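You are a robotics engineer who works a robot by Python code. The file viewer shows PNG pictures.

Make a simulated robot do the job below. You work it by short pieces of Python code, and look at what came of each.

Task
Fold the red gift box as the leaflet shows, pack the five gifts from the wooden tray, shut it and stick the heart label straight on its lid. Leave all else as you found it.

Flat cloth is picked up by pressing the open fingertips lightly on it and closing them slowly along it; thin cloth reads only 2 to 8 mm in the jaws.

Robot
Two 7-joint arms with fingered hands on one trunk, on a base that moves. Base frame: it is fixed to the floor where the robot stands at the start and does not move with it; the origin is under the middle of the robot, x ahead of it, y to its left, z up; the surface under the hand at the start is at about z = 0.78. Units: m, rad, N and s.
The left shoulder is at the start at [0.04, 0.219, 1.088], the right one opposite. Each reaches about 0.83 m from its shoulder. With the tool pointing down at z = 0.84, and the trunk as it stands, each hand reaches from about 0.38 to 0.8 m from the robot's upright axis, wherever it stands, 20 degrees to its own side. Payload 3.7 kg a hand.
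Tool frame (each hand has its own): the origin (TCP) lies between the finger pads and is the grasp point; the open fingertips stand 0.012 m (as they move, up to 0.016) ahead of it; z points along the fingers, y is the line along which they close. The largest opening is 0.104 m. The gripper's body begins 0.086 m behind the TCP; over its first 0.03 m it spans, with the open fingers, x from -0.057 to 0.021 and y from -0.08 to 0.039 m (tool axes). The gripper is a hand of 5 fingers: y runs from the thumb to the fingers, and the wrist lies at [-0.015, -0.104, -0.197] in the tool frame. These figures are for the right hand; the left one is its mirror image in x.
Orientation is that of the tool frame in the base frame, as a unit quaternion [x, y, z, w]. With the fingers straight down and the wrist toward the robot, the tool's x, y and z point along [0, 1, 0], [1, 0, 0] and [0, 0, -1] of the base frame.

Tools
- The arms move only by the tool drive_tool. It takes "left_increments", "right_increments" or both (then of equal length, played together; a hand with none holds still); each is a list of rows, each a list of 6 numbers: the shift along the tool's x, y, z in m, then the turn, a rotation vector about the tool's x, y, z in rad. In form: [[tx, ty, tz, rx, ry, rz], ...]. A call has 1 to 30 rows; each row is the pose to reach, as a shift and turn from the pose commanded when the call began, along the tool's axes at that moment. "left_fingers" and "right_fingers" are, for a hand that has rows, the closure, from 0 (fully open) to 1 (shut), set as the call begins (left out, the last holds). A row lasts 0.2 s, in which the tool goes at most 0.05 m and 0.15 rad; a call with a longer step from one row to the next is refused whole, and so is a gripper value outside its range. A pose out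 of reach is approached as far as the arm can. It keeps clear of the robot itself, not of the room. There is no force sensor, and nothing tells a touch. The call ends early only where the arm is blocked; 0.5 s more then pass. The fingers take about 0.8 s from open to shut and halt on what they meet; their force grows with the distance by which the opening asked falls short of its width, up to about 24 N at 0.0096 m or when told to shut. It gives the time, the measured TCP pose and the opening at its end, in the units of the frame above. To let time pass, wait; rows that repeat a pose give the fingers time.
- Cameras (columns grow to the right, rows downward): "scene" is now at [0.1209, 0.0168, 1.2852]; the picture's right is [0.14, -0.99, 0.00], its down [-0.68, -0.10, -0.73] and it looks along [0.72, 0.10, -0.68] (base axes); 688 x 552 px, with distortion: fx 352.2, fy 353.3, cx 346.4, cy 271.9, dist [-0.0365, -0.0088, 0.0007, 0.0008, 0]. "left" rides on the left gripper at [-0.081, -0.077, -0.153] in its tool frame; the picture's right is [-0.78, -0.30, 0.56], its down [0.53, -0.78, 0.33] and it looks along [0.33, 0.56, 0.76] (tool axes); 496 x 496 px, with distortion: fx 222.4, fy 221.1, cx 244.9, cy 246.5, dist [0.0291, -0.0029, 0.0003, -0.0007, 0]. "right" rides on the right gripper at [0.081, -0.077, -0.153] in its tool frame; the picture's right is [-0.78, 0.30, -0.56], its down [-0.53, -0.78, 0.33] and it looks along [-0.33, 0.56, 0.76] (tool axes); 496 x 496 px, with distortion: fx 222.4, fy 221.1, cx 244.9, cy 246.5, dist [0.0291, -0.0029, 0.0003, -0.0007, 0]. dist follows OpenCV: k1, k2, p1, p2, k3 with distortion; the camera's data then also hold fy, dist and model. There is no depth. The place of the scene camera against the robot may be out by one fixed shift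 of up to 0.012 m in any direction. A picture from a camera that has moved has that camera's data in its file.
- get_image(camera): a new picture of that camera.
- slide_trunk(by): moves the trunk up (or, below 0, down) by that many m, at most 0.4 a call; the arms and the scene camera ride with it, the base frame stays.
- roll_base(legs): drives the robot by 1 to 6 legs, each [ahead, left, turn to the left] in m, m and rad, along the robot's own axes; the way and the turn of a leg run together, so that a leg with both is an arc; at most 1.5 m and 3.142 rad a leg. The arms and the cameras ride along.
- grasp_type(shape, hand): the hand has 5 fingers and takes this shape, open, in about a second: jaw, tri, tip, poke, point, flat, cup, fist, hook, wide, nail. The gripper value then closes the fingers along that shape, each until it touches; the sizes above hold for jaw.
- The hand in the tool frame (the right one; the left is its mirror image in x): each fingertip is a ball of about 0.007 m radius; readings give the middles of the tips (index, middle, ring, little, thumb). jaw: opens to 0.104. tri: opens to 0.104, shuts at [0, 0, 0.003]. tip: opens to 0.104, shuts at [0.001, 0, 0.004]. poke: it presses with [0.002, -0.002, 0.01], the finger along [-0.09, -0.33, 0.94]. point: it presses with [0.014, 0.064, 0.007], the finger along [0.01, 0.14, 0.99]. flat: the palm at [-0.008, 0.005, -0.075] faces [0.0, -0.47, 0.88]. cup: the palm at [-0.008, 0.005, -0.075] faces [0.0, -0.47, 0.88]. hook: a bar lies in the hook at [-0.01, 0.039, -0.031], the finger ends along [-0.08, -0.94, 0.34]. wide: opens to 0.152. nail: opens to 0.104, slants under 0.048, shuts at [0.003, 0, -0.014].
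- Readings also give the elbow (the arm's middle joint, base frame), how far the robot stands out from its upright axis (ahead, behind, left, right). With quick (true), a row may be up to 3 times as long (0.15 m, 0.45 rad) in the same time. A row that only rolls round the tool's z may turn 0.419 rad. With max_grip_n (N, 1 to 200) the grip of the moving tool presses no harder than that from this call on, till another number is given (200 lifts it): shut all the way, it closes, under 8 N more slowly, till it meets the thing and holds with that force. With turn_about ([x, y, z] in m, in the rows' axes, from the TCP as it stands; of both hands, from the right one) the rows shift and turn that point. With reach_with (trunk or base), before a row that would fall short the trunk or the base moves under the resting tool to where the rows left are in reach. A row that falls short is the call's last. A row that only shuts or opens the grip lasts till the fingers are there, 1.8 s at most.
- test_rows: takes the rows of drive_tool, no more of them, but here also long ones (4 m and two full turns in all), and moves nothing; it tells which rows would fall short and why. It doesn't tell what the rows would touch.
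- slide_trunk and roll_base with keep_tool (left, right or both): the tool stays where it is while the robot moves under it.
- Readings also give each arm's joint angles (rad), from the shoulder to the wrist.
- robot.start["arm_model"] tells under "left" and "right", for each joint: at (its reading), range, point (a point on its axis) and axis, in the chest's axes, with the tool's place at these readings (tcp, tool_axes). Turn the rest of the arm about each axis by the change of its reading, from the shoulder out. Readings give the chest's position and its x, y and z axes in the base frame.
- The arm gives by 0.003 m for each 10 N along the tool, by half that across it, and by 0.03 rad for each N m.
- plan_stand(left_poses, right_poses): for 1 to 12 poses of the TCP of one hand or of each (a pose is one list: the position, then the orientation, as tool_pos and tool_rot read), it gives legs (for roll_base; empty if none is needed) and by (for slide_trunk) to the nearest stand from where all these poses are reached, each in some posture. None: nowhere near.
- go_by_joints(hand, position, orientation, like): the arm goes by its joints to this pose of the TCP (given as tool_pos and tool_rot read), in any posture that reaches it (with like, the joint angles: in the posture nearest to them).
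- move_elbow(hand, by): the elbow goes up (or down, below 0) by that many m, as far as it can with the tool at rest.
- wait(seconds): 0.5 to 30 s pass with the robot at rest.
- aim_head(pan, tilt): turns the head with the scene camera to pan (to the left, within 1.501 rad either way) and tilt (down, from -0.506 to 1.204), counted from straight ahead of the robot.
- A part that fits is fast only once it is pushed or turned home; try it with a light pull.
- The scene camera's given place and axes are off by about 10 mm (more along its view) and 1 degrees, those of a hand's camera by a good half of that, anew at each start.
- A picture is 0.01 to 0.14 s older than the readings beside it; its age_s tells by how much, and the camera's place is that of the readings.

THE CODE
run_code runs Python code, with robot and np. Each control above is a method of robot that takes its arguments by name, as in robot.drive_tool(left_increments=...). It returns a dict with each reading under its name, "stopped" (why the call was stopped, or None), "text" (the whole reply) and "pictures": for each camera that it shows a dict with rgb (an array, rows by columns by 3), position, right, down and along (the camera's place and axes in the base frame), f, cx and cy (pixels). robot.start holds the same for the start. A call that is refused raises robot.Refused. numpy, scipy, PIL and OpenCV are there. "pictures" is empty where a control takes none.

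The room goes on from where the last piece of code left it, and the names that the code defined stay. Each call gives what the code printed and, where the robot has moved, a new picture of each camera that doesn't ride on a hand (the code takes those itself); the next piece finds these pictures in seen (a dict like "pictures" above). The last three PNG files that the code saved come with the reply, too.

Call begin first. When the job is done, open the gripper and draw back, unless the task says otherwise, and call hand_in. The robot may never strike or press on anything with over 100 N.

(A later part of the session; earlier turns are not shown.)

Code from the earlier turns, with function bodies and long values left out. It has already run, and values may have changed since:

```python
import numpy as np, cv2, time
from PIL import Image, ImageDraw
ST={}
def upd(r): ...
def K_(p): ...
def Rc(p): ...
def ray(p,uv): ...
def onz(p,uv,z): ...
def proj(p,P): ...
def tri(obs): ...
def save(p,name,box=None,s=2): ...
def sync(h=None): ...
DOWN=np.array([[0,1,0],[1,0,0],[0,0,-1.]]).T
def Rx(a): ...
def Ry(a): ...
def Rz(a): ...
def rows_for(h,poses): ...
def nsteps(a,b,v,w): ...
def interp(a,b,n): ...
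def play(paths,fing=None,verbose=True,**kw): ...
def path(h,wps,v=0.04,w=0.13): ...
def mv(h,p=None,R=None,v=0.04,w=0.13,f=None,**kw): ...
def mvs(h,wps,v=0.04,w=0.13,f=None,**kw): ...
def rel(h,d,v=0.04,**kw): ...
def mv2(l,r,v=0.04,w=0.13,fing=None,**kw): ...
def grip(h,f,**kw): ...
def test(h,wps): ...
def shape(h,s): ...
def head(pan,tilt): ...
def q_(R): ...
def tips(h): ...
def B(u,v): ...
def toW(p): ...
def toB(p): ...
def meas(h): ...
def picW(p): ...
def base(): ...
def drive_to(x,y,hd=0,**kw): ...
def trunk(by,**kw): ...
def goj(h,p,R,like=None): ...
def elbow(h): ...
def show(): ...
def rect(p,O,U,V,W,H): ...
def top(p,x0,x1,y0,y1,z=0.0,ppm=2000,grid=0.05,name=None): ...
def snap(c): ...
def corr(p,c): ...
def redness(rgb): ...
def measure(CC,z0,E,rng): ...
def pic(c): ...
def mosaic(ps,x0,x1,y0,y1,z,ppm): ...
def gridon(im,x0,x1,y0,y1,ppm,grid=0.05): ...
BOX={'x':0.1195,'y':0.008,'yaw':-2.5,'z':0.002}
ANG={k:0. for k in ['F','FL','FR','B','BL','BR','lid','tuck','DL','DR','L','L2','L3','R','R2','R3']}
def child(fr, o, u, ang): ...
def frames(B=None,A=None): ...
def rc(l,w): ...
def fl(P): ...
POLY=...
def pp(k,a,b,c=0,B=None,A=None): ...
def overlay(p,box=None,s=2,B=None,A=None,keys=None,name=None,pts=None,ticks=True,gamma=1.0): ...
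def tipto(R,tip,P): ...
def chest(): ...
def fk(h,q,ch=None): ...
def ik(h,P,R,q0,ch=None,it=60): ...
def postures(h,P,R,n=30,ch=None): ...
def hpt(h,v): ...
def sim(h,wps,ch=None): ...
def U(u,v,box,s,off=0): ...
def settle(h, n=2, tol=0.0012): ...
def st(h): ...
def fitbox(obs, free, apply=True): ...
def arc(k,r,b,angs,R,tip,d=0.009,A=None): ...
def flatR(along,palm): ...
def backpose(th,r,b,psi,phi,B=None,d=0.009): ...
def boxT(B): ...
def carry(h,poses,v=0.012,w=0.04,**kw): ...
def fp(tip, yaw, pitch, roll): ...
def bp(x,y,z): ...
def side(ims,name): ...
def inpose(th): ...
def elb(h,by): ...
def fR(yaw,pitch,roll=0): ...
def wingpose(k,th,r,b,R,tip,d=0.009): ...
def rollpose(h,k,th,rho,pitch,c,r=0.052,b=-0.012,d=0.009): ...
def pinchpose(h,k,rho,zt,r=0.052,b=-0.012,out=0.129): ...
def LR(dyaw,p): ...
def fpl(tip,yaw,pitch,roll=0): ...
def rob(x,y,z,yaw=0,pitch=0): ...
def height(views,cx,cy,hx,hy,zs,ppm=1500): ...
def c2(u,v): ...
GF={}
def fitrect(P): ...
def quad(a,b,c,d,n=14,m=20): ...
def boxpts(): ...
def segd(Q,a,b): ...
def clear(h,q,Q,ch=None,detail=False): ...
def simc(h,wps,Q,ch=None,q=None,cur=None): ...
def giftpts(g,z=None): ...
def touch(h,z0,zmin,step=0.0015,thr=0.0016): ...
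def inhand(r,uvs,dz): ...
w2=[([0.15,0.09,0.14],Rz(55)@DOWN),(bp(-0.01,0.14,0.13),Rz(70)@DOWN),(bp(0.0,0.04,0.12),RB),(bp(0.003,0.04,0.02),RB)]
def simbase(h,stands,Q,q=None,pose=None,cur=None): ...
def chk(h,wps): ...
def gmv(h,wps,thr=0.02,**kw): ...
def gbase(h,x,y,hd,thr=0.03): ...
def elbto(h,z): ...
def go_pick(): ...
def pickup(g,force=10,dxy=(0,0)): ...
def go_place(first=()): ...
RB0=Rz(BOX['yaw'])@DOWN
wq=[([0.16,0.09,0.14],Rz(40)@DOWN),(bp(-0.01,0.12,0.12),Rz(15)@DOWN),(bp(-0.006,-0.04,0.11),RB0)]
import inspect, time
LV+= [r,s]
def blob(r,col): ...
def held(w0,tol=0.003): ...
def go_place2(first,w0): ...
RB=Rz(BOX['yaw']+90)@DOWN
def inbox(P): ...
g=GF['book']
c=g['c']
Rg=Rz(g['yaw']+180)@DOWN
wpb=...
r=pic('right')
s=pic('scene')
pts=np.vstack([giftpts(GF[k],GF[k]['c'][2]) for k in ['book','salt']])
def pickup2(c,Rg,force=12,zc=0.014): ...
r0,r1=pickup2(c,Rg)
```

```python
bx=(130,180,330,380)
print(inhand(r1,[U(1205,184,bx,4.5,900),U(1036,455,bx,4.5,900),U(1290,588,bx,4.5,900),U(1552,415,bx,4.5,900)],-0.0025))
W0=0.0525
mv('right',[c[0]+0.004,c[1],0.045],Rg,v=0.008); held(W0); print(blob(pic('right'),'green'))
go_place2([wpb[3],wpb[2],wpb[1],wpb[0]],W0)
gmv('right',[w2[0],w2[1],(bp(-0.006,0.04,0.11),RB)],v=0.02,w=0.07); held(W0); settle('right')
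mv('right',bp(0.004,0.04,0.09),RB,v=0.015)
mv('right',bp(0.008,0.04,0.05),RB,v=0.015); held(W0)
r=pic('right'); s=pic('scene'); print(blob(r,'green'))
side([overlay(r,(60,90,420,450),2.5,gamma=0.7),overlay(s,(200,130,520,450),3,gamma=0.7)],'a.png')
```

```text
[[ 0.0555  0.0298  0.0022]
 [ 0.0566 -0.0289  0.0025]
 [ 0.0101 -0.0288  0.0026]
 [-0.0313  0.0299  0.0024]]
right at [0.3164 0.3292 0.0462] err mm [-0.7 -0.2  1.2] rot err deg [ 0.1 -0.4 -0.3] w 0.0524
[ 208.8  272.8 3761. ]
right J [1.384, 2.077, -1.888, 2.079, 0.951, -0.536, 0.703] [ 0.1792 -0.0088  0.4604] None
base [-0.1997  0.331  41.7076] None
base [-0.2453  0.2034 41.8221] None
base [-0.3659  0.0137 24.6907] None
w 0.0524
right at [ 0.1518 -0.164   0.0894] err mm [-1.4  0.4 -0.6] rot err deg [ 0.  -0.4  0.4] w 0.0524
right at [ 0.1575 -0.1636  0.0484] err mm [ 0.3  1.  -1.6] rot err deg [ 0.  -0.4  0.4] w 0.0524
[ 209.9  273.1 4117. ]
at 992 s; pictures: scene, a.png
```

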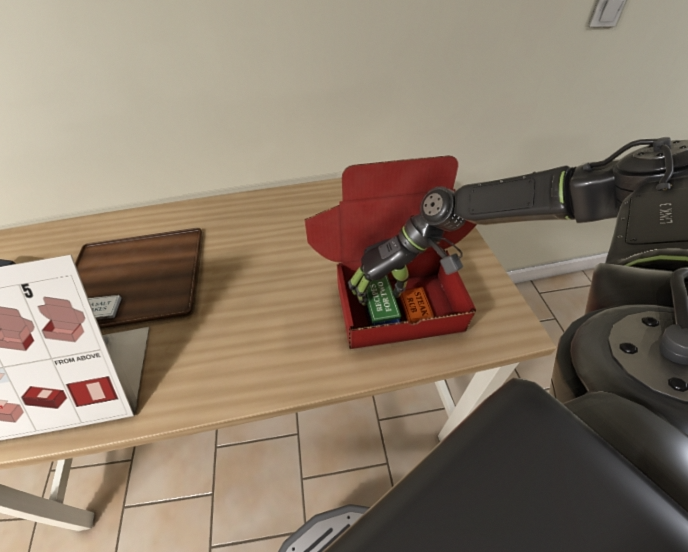

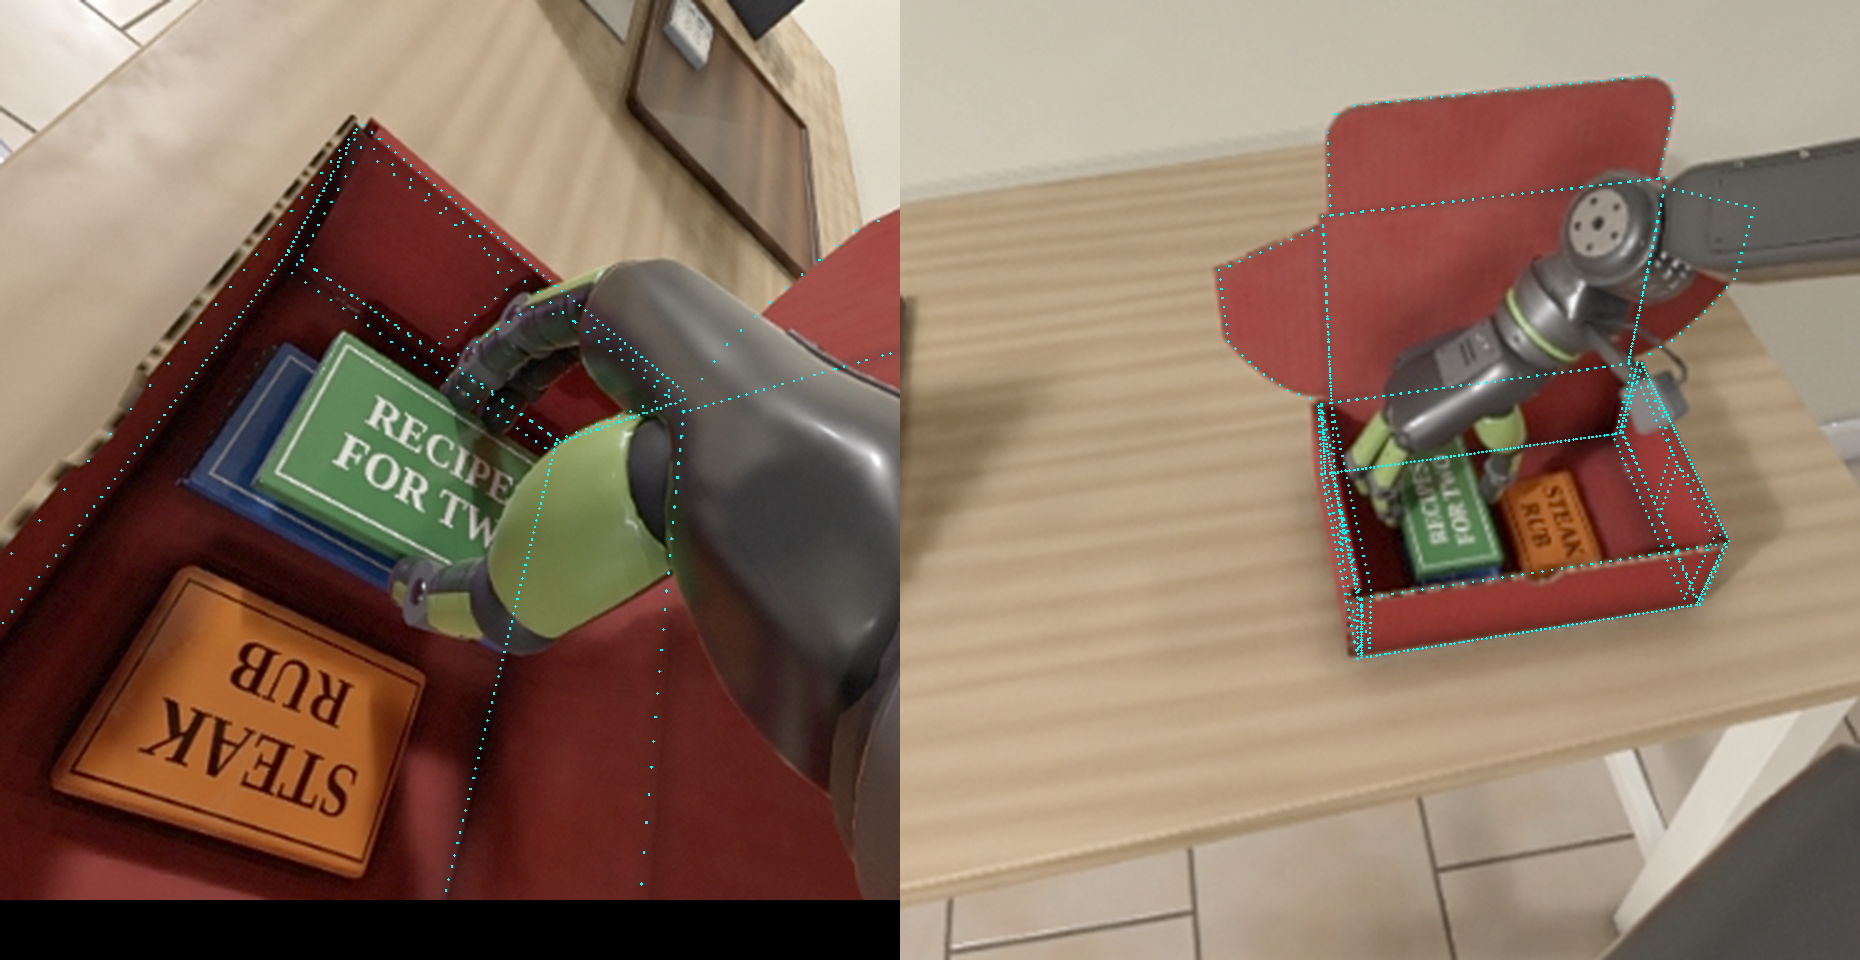

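```python
mv('right',bp(0.009,0.039,0.037),RB,v=0.006)
mv('right',bp(0.009,0.039,0.0305),RB,v=0.003)
grip('right',0.35); upd(robot.wait(seconds=0.5)); print(ST['right_grip_width'])
mv('right',bp(0.006,0.039,0.06),RB,v=0.01)
r=pic('right')
mv('right',bp(-0.006,0.04,0.11),RB,v=0.02)
s=pic('scene')
side([overlay(r,(60,90,420,450),2.5,gamma=0.7),overlay(s,(200,130,520,450),3,gamma=0.7)],'a.png')
go_pick()
g=GF['salt']; c=g['c']; Rg=Rz(g['yaw']+180)@DOWN
wps_=[([0.42,0.32,0.11],Rz(70)@DOWN),([0.39,0.38,0.10],Rz(110)@DOWN),([0.345,0.43,0.08],Rz(150)@DOWN),([c[0]+0.004,c[1],0.06],Rg),([c[0],c[1],0.04],Rg)]
print(chk('right',wps_))
```

```text
right at [ 0.1569 -0.1657  0.0357] err mm [-1.2  0.1 -1.3] rot err deg [ 0.  -0.4  0.4] w 0.0524
right at [ 0.1576 -0.164   0.0331] err mm [-0.5  1.8  2.6] rot err deg [ 0.1 -0.5  0.6] w 0.0525
right at [ 0.1567 -0.1658  0.0302] err mm [-1.4 -0.1 -0.3] rot err deg [ 0.  -0.4  0.6] w 0.0666
0.0666
right at [ 0.1537 -0.164   0.0604] err mm [-1.5  1.5  0.4] rot err deg [ 0.  -0.4  0.4] w 0.0666
right at [ 0.1411 -0.1625  0.1098] err mm [-2.1  1.2 -0.2] rot err deg [-0.  -0.6  0.3] w 0.0666
right J [1.515, 0.429, -1.881, 0.902, 1.737, -0.635, 0.005] [ 0.0772 -0.1528  0.4174] None
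base [-0.343   0.0172 41.593 ] None
base [-0.2447  0.2031 41.7649] None
base [-0.2051  0.3278 41.6503] None
base [-0.1811  0.3599 54.8856] None
(np.float64(0.00013672657912847976), (np.float64(0.08197050667219385), 'hand'), array([ 1.4127,  1.1334, -2.0566,  1.5174,  2.2469, -1.1351, -2.0502]))
at 1020 s; pictures: scene, a.png
```

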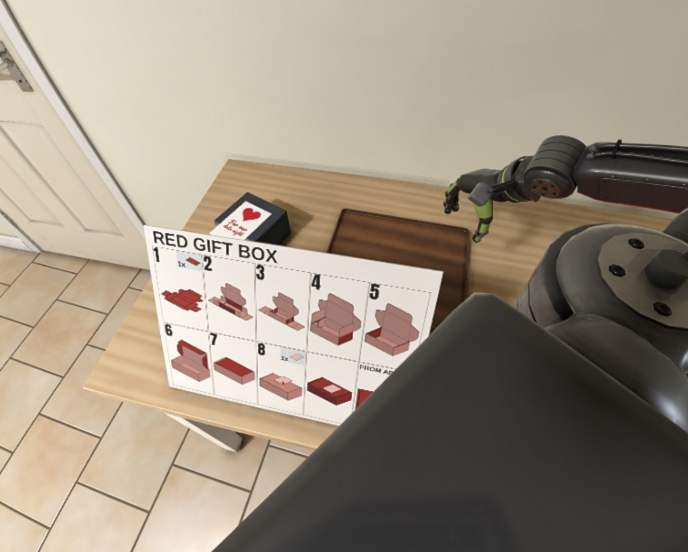

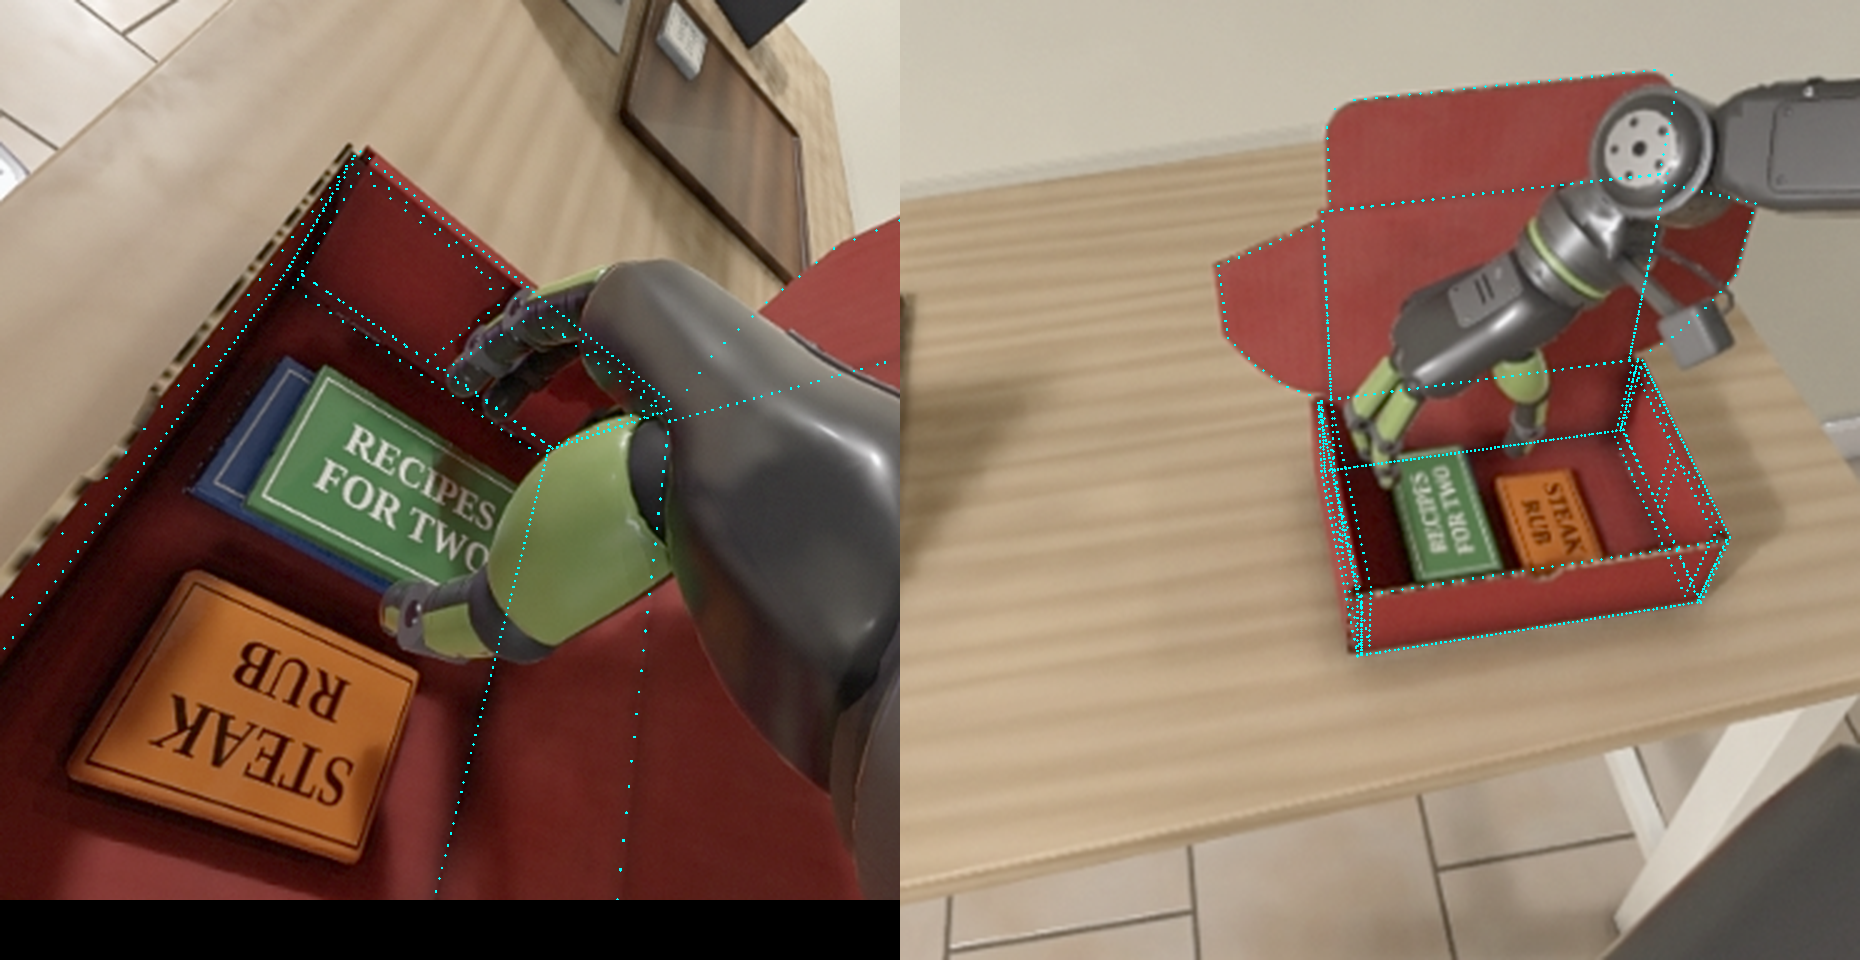

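```python
import glob
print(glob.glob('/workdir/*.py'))
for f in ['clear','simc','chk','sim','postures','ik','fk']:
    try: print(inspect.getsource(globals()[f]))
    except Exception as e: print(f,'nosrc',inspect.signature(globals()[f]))
Rg=Rz(g['yaw']+90)@DOWN
wps_=[([0.42,0.34,0.10],Rz(60)@DOWN),([0.37,0.43,0.06],Rz(80)@DOWN),([c[0]+0.004,c[1],0.04],Rg)]
print(chk('right',wps_), chk('right',wps_+[([c[0],c[1],0.015],Rg)]))
```

```text
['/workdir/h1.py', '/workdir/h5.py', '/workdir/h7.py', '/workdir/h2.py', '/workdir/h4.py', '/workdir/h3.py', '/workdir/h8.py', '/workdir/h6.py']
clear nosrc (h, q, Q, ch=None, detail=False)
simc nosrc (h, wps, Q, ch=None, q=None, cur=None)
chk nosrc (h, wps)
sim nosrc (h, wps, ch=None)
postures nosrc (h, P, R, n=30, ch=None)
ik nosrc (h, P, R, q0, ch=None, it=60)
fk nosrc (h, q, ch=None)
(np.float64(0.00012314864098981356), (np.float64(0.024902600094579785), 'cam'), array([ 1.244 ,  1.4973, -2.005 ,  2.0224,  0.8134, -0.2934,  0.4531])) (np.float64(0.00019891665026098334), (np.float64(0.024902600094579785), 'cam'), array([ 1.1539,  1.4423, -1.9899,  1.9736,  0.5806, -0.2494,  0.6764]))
at 1020 s; pictures: none, as the robot has not moved
```

```python
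grip('right',0.0)
gmv('right',wps_,v=0.025); settle('right'); show()
r=pic('right'); s=pic('scene')
pts=giftpts(g,c[2])
side([overlay(r,(60,90,420,450),2.7,keys=[],pts=np.vstack([pts,tips('right')]),gamma=0.7),Image.fromarray(s['rgb']).crop((300,100,620,400)).resize((960,900),Image.LANCZOS)],'a.png')
print(tips('right'))
```

```text
right at [0.4159 0.2685 0.1291] err mm [ 0.1  1.9 -0.7] rot err deg [0. 0. 0.] w 0.1025
left [-0.4617  0.8638  0.2512] J [1.134, 2.288, -1.396, 2.176, 1.656, -0.637, 0.098] elb [-0.6384  0.5194  0.5261] jaw 0.0375
right [0.3032 0.4435 0.0401] J [1.159, 1.504, -1.918, 2.023, 0.826, -0.297, 0.431] elb [0.3012 0.112  0.4235] tri 0.1025
base [-0.1811  0.3599 54.8856] chest [-0.1782  0.359   0.4434]
[[0.3001 0.5027 0.0369]
 [0.3182 0.5014 0.0358]
 [0.3269 0.4345 0.0949]
 [0.3376 0.4316 0.103 ]
 [0.2979 0.3842 0.0389]]
at 1026 s; pictures: scene, a.png
```

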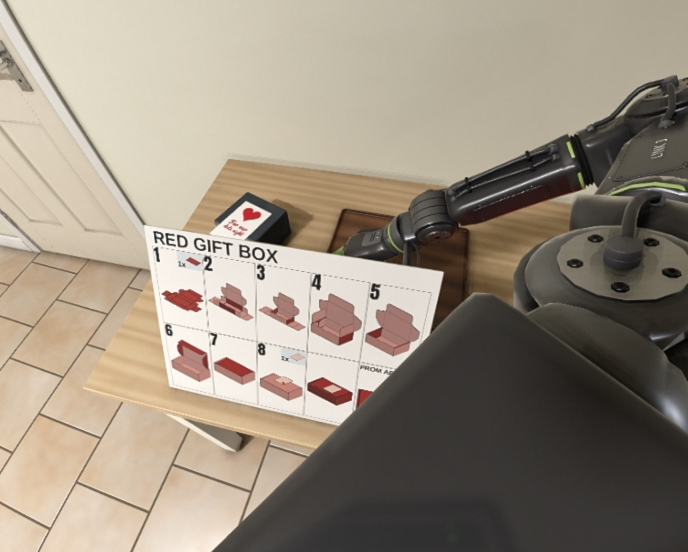

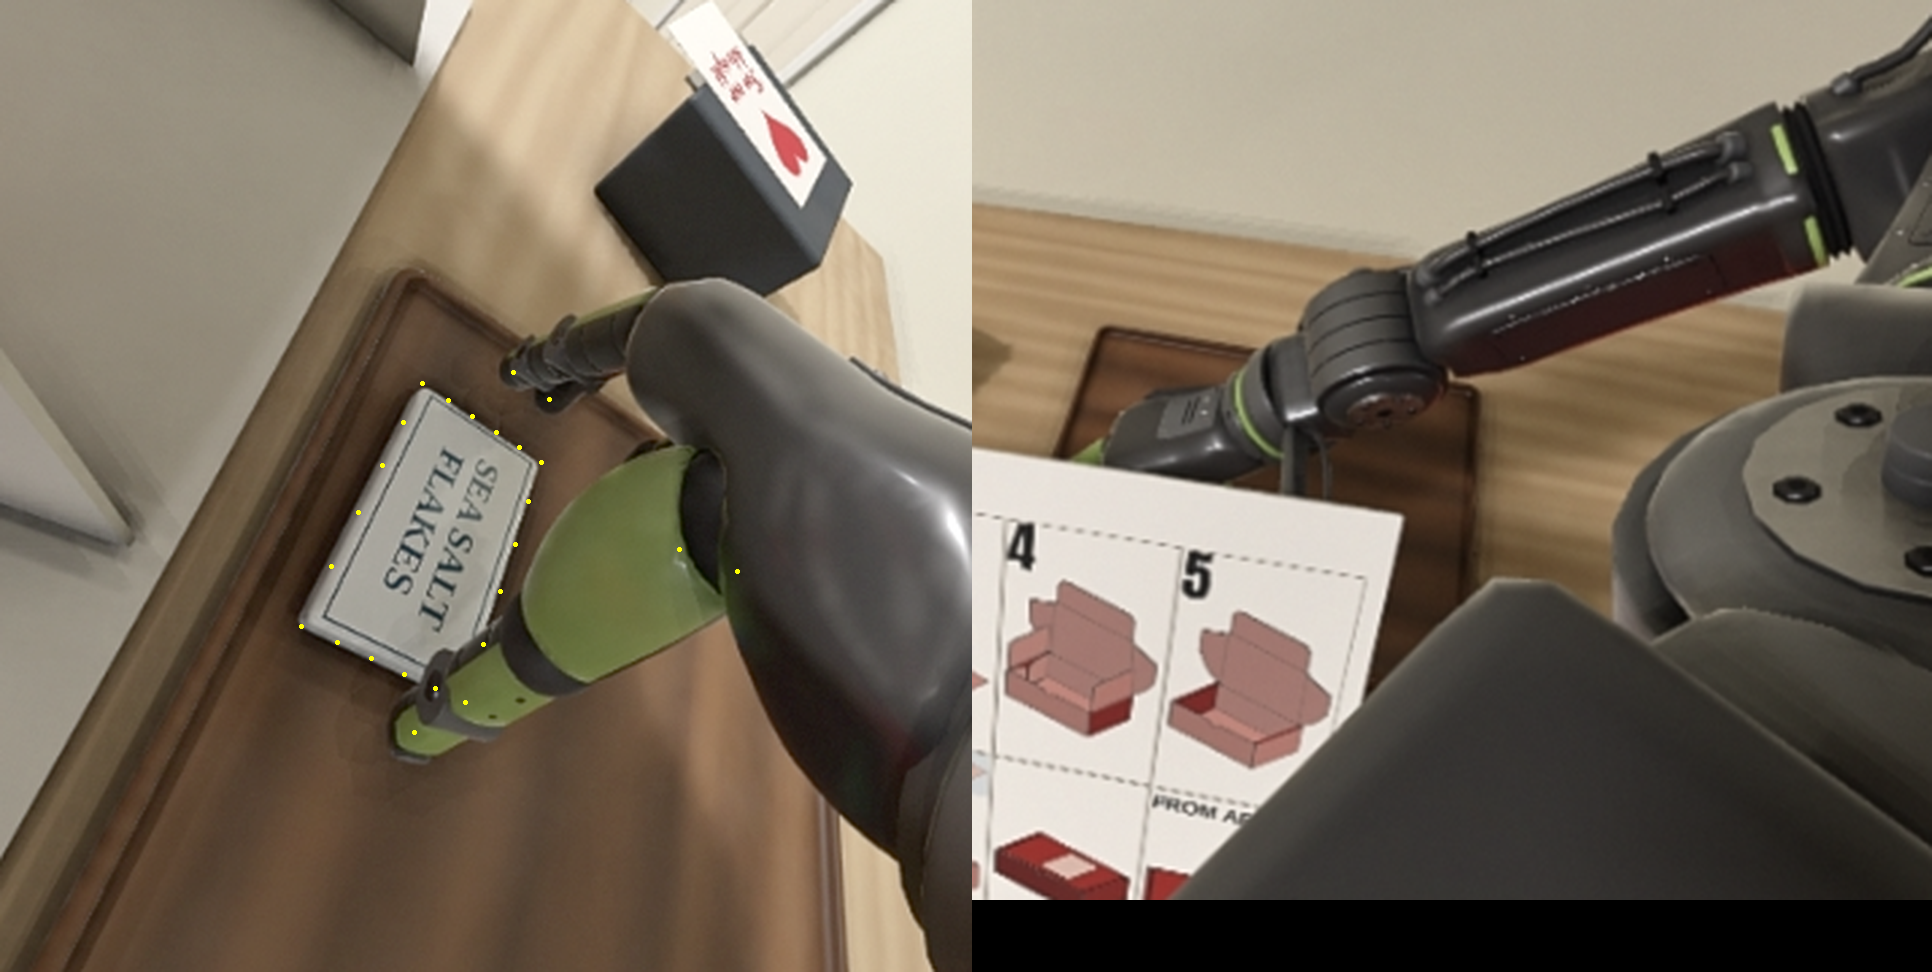

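```python
LV+=[r]
r0,r1=pickup2(np.array([c[0]+0.0005,c[1]+0.0005]),Rg,zc=0.015)
```

```text
right at [0.2994 0.4431 0.0271] err mm [-0.1 -2.   1.1] rot err deg [-0.3 -0.2  0.1] w 0.1025
right at [0.299  0.4441 0.0198] err mm [-0.5 -1.   0.8] rot err deg [-0.4 -0.1  0.1] w 0.1025
right at [0.2991 0.4442 0.0168] err mm [-0.4 -0.9  0.8] rot err deg [-0.3 -0.2 -0. ] w 0.1025
right at [0.2989 0.444  0.0168] err mm [-0.6 -1.1  1.8] rot err deg [-0.3 -0.2 -0. ] w 0.1025
[[0.2958 0.5033 0.0137]
 [0.3139 0.502  0.0127]
 [0.2936 0.3848 0.0155]]
right at [0.2989 0.444  0.0168] err mm [-0.6 -1.1  1.8] rot err deg [-0.3 -0.2 -0. ] w 0.0858
[0.0858, 0.0859, 0.0859] [ 0.009   0.0497  0.0033 -0.0088  0.0501  0.0042  0.0003 -0.0502  0.0024]
right at [0.2993 0.4436 0.0286] err mm [-0.2 -1.5  1.6] rot err deg [-0.4 -0.1 -0. ] w 0.0859
0.0844 [ 0.009   0.0497  0.0033 -0.0094  0.0495  0.004   0.001  -0.051   0.0033]
at 1033 s; pictures: scene, a.png
```

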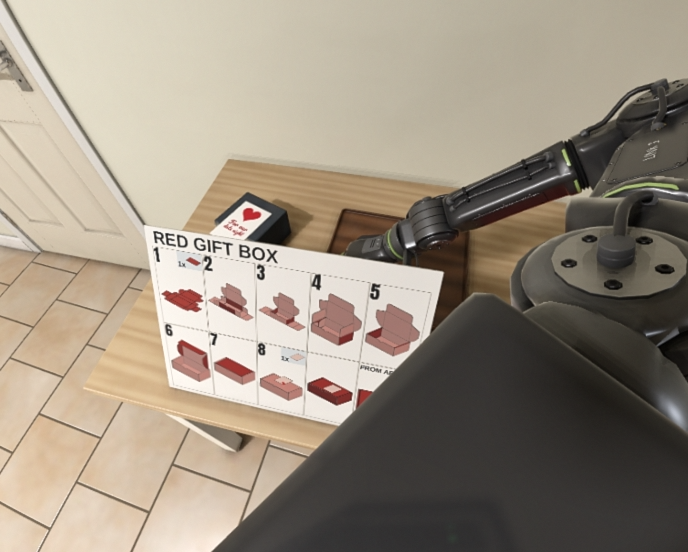

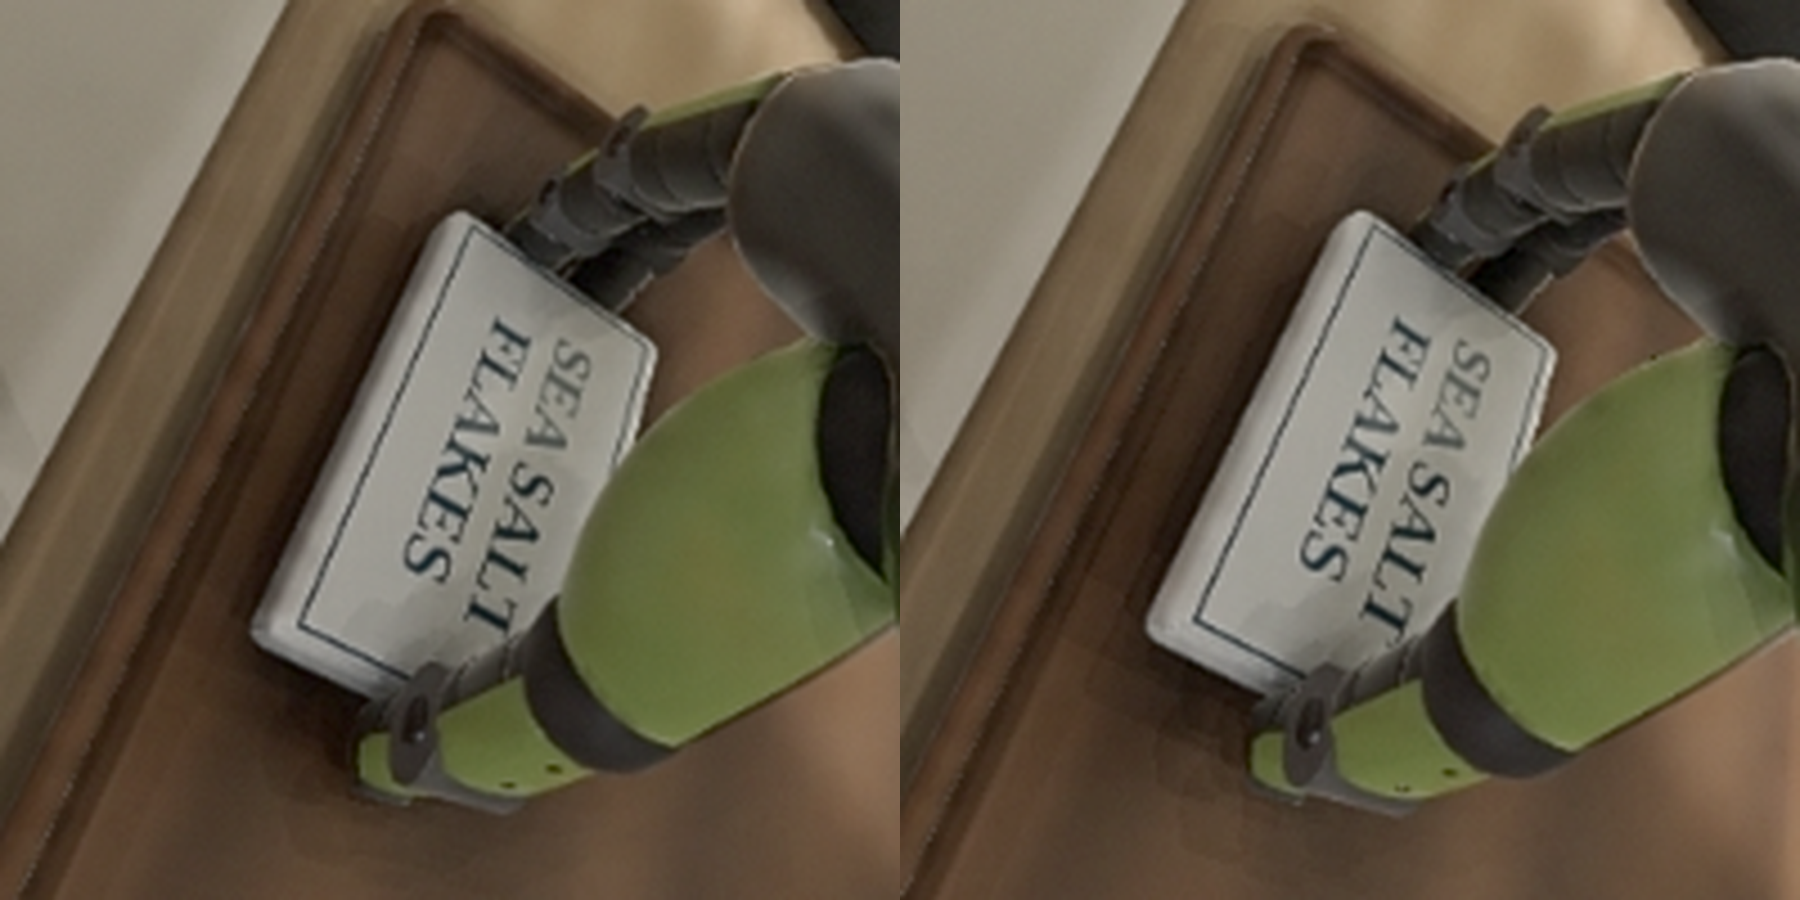

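```python
W0=0.0852
gmv('right',[([c[0]+0.01,c[1],0.045],Rg),([0.36,0.45,0.11],Rz(84)@DOWN)],v=0.02,w=0.07); held(W0)
LV+=[pic('right')]
go_place2([([0.42,0.34,0.12],Rz(60)@DOWN)],W0)
gmv('right',[wq[0],wq[1],(bp(-0.006,-0.036,0.11),RB0)],v=0.02,w=0.07); held(W0); settle('right')
mv('right',bp(-0.003,-0.036,0.05),RB0,v=0.015); held(W0)
r=pic('right'); s=pic('scene')
side([overlay(r,(60,90,420,450),2.5,gamma=0.7),overlay(s,(200,130,520,450),3,gamma=0.7)],'a.png')
```

```text
base [-0.1956  0.3294 41.7649] None
base [-0.2541  0.1998 41.3065] None
base [-0.3519  0.0271 25.1491] None
w 0.0851
right at [ 0.1415 -0.2379  0.0466] err mm [ 0.5  1.8 -3.4] rot err deg [-0.1  0.1  0. ] w 0.087
at 1065 s; pictures: scene, a.png
```

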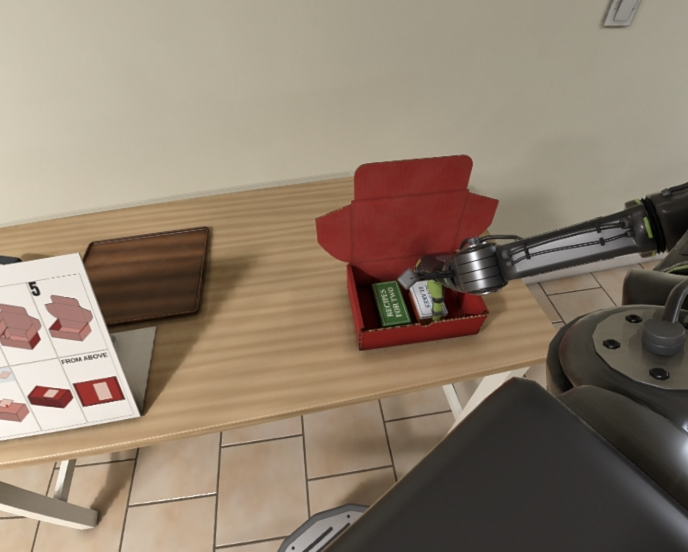

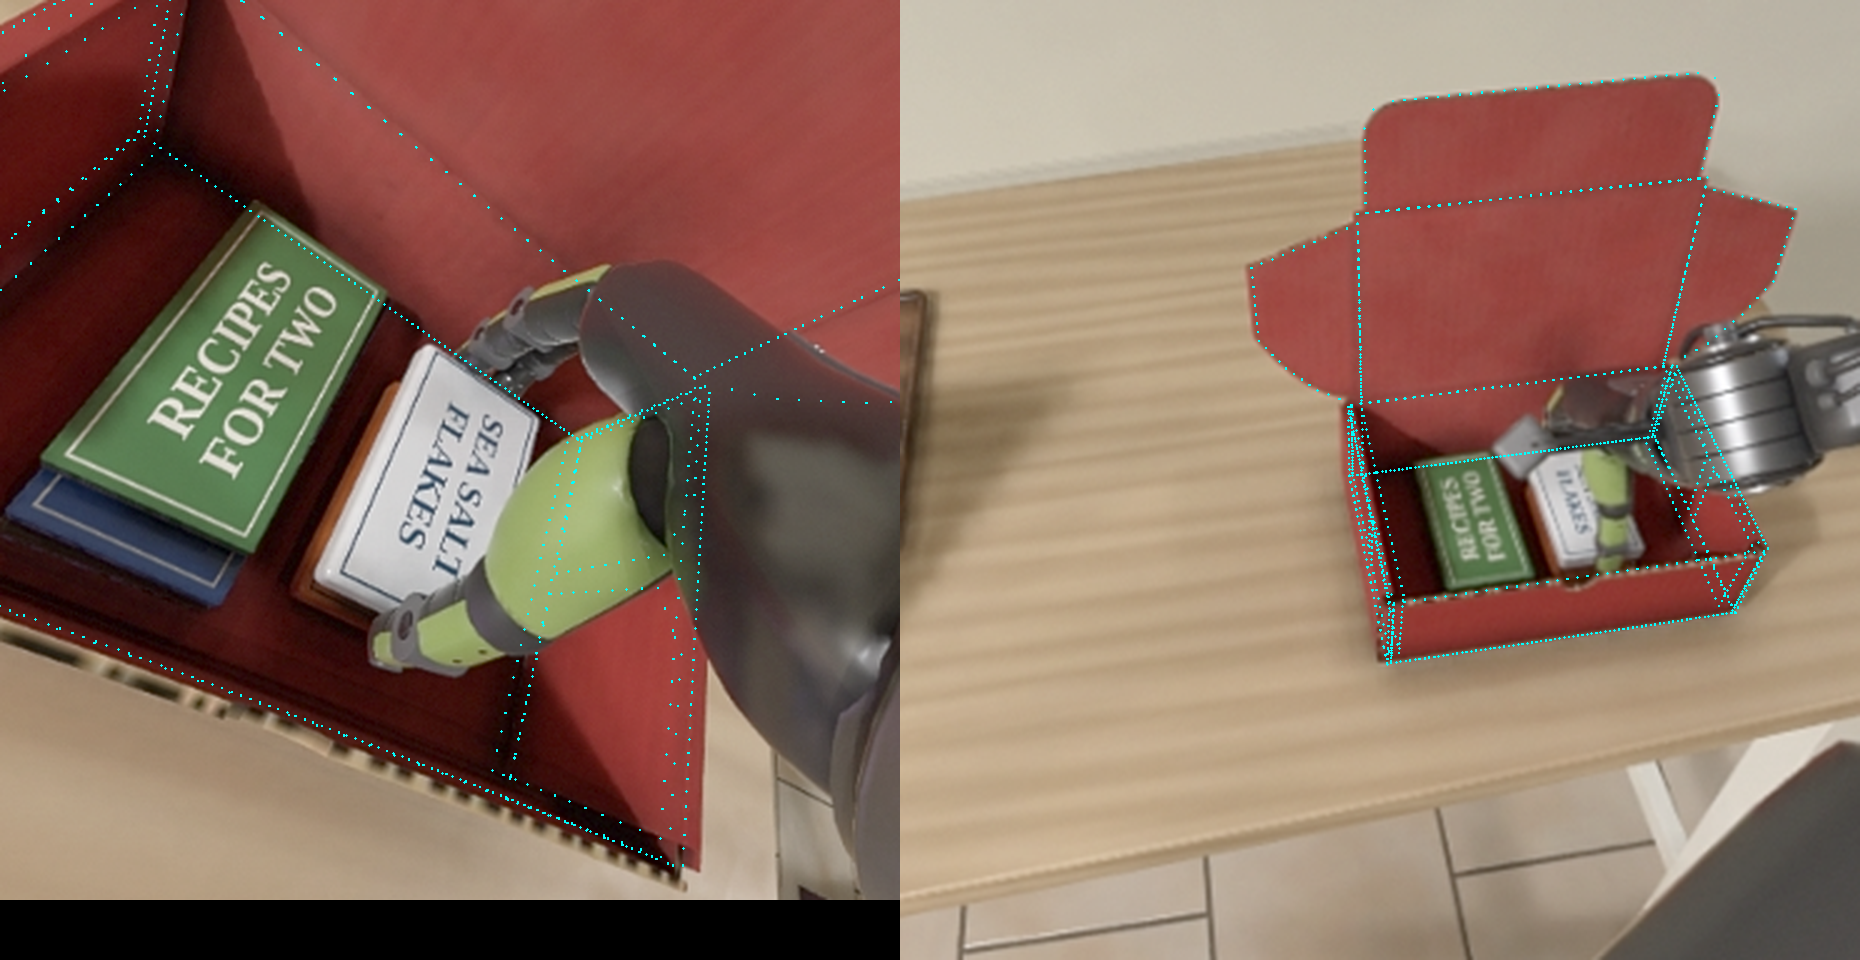

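```python
settle('right')
mv('right',bp(-0.003,-0.036,0.034),RB0,v=0.008)
mv('right',bp(-0.003,-0.036,0.029),RB0,v=0.003)
mv('right',bp(-0.003,-0.036,0.026),RB0,v=0.003)
grip('right',0.03); upd(robot.wait(seconds=0.5)); print(ST['right_grip_width'])
mv('right',bp(-0.003,-0.036,0.06),RB0,v=0.01)
r=pic('right')
mv('right',bp(-0.02,-0.036,0.13),RB0,v=0.02)
s=pic('scene'); r2=pic('right')
side([overlay(r2,(60,90,420,450),2.5,gamma=0.7),overlay(s,(200,130,520,450),3,gamma=0.7)],'a.png')
print(BOX,ANG,POLY)
```

```text
right at [ 0.1429 -0.2412  0.0339] err mm [ 2.  -1.5 -0.1] rot err deg [-0.2 -0.4 -0.1] w 0.0859
right at [ 0.1422 -0.2409  0.0285] err mm [ 1.3 -1.1 -0.5] rot err deg [-0.  -0.6  0.1] w 0.0859
right at [ 0.1417 -0.2408  0.0267] err mm [ 0.8 -1.   0.7] rot err deg [-0.  -0.6  0.1] w 0.0858
right at [ 0.1421 -0.2416  0.026 ] err mm [ 1.2 -1.9  0. ] rot err deg [-0.  -0.6  0.1] w 0.1
0.0999
right at [ 0.1418 -0.2414  0.0596] err mm [ 0.9 -1.6 -0.4] rot err deg [-0.1 -0.5 -0.1] w 0.0999
right at [ 0.1249 -0.24    0.1288] err mm [ 0.9 -1.4 -1.2] rot err deg [-0.1 -0.5 -0.1] w 0.0999
{'x': 0.14642786779891168, 'y': -0.20403261479988247, 'yaw': -3.998509046028401, 'z': 0.002} {'F': 89, 'FL': 90, 'FR': 90, 'B': 87.92691434535433, 'BL': 90, 'BR': 90, 'lid': -2.740064559552321, 'tuck': 0.0, 'DL': 0.0, 'DR': 0.0, 'L': 90, 'L2': 90, 'L3': 90, 'R': 90, 'R2': 90, 'R3': 90} {'base': [(-0.0785, -0.1185), (0.0785, -0.1185), (0.0785, 0.1185), (-0.0785, 0.1185)], 'F': [(0, -0.116), (0.0745, -0.116), (0.0745, 0.116), (0, 0.116)], 'B': [(0, -0.116), (0.075, -0.116), (0.075, 0.116), (0, 0.116)], 'lid': [(0, -0.109), (0.153, -0.109), (0.153, 0.109), (0, 0.109)], 'tuck': [(0, -0.104), (0.055, -0.104), (0.066, -0.099), (0.07, -0.088), (0.07, 0.088), (0.066, 0.099), (0.055, 0.104), (0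, 0.104)], 'FL': [(0, 0.003), (0.074, 0.003), (0.074, 0.06), (0.052, 0.072), (0, 0.073)], 'FR': [(0, -0.003), (0.074, -0.003), (0.074, -0.06), (0.052, -0.072), (0, -0.073)], 'BL': [(0, -0.003), (0.074, -0.003), (0.074, -0.06), (0.052, -0.072), (0, -0.073)], 'BR': [(0, 0.003), (0.074, 0.003), (0.074, 0.06), (0.052, 0.072), (0, 0.073)], 'DL': [(0, -0.003), (0.015, -0.007), (0.03, -0.017), (0.05, -0.04), (0.066, -0.066), (0.066, -0.123), (0, -0.146)], 'DR': [(0, 0.003), (0.015, 0.007), (0.03, 0.017), (0.05, 0.04), (0.066, 0.066), (0.066, 0.123), (0, 0.146)], 'L': [(0, -0.079), (0.0755, -0.079), (0.0755, 0.079), (0, 0.079)], 'R': [(0, -0.079), (0.0755, -0.079), (0.0755, 0.079), (0, 0.079)], 'L2': [(0, -0.0755), (0.009, -0.0755), (0.009, 0.0755), (0, 0.0755)], 'R2': [(0, -0.0755), (0.009, -0.0755), (0.009, 0.0755), (0, 0.0755)], 'L3': [(0, -0.0755), (0.075, -0.0725), (0.075, 0.0725), (0, 0.0755)], 'R3': [(0, -0.0755), (0.075, -0.0725), (0.075, 0.0725), (0, 0.0755)]}
at 1072 s; pictures: scene, a.png
```

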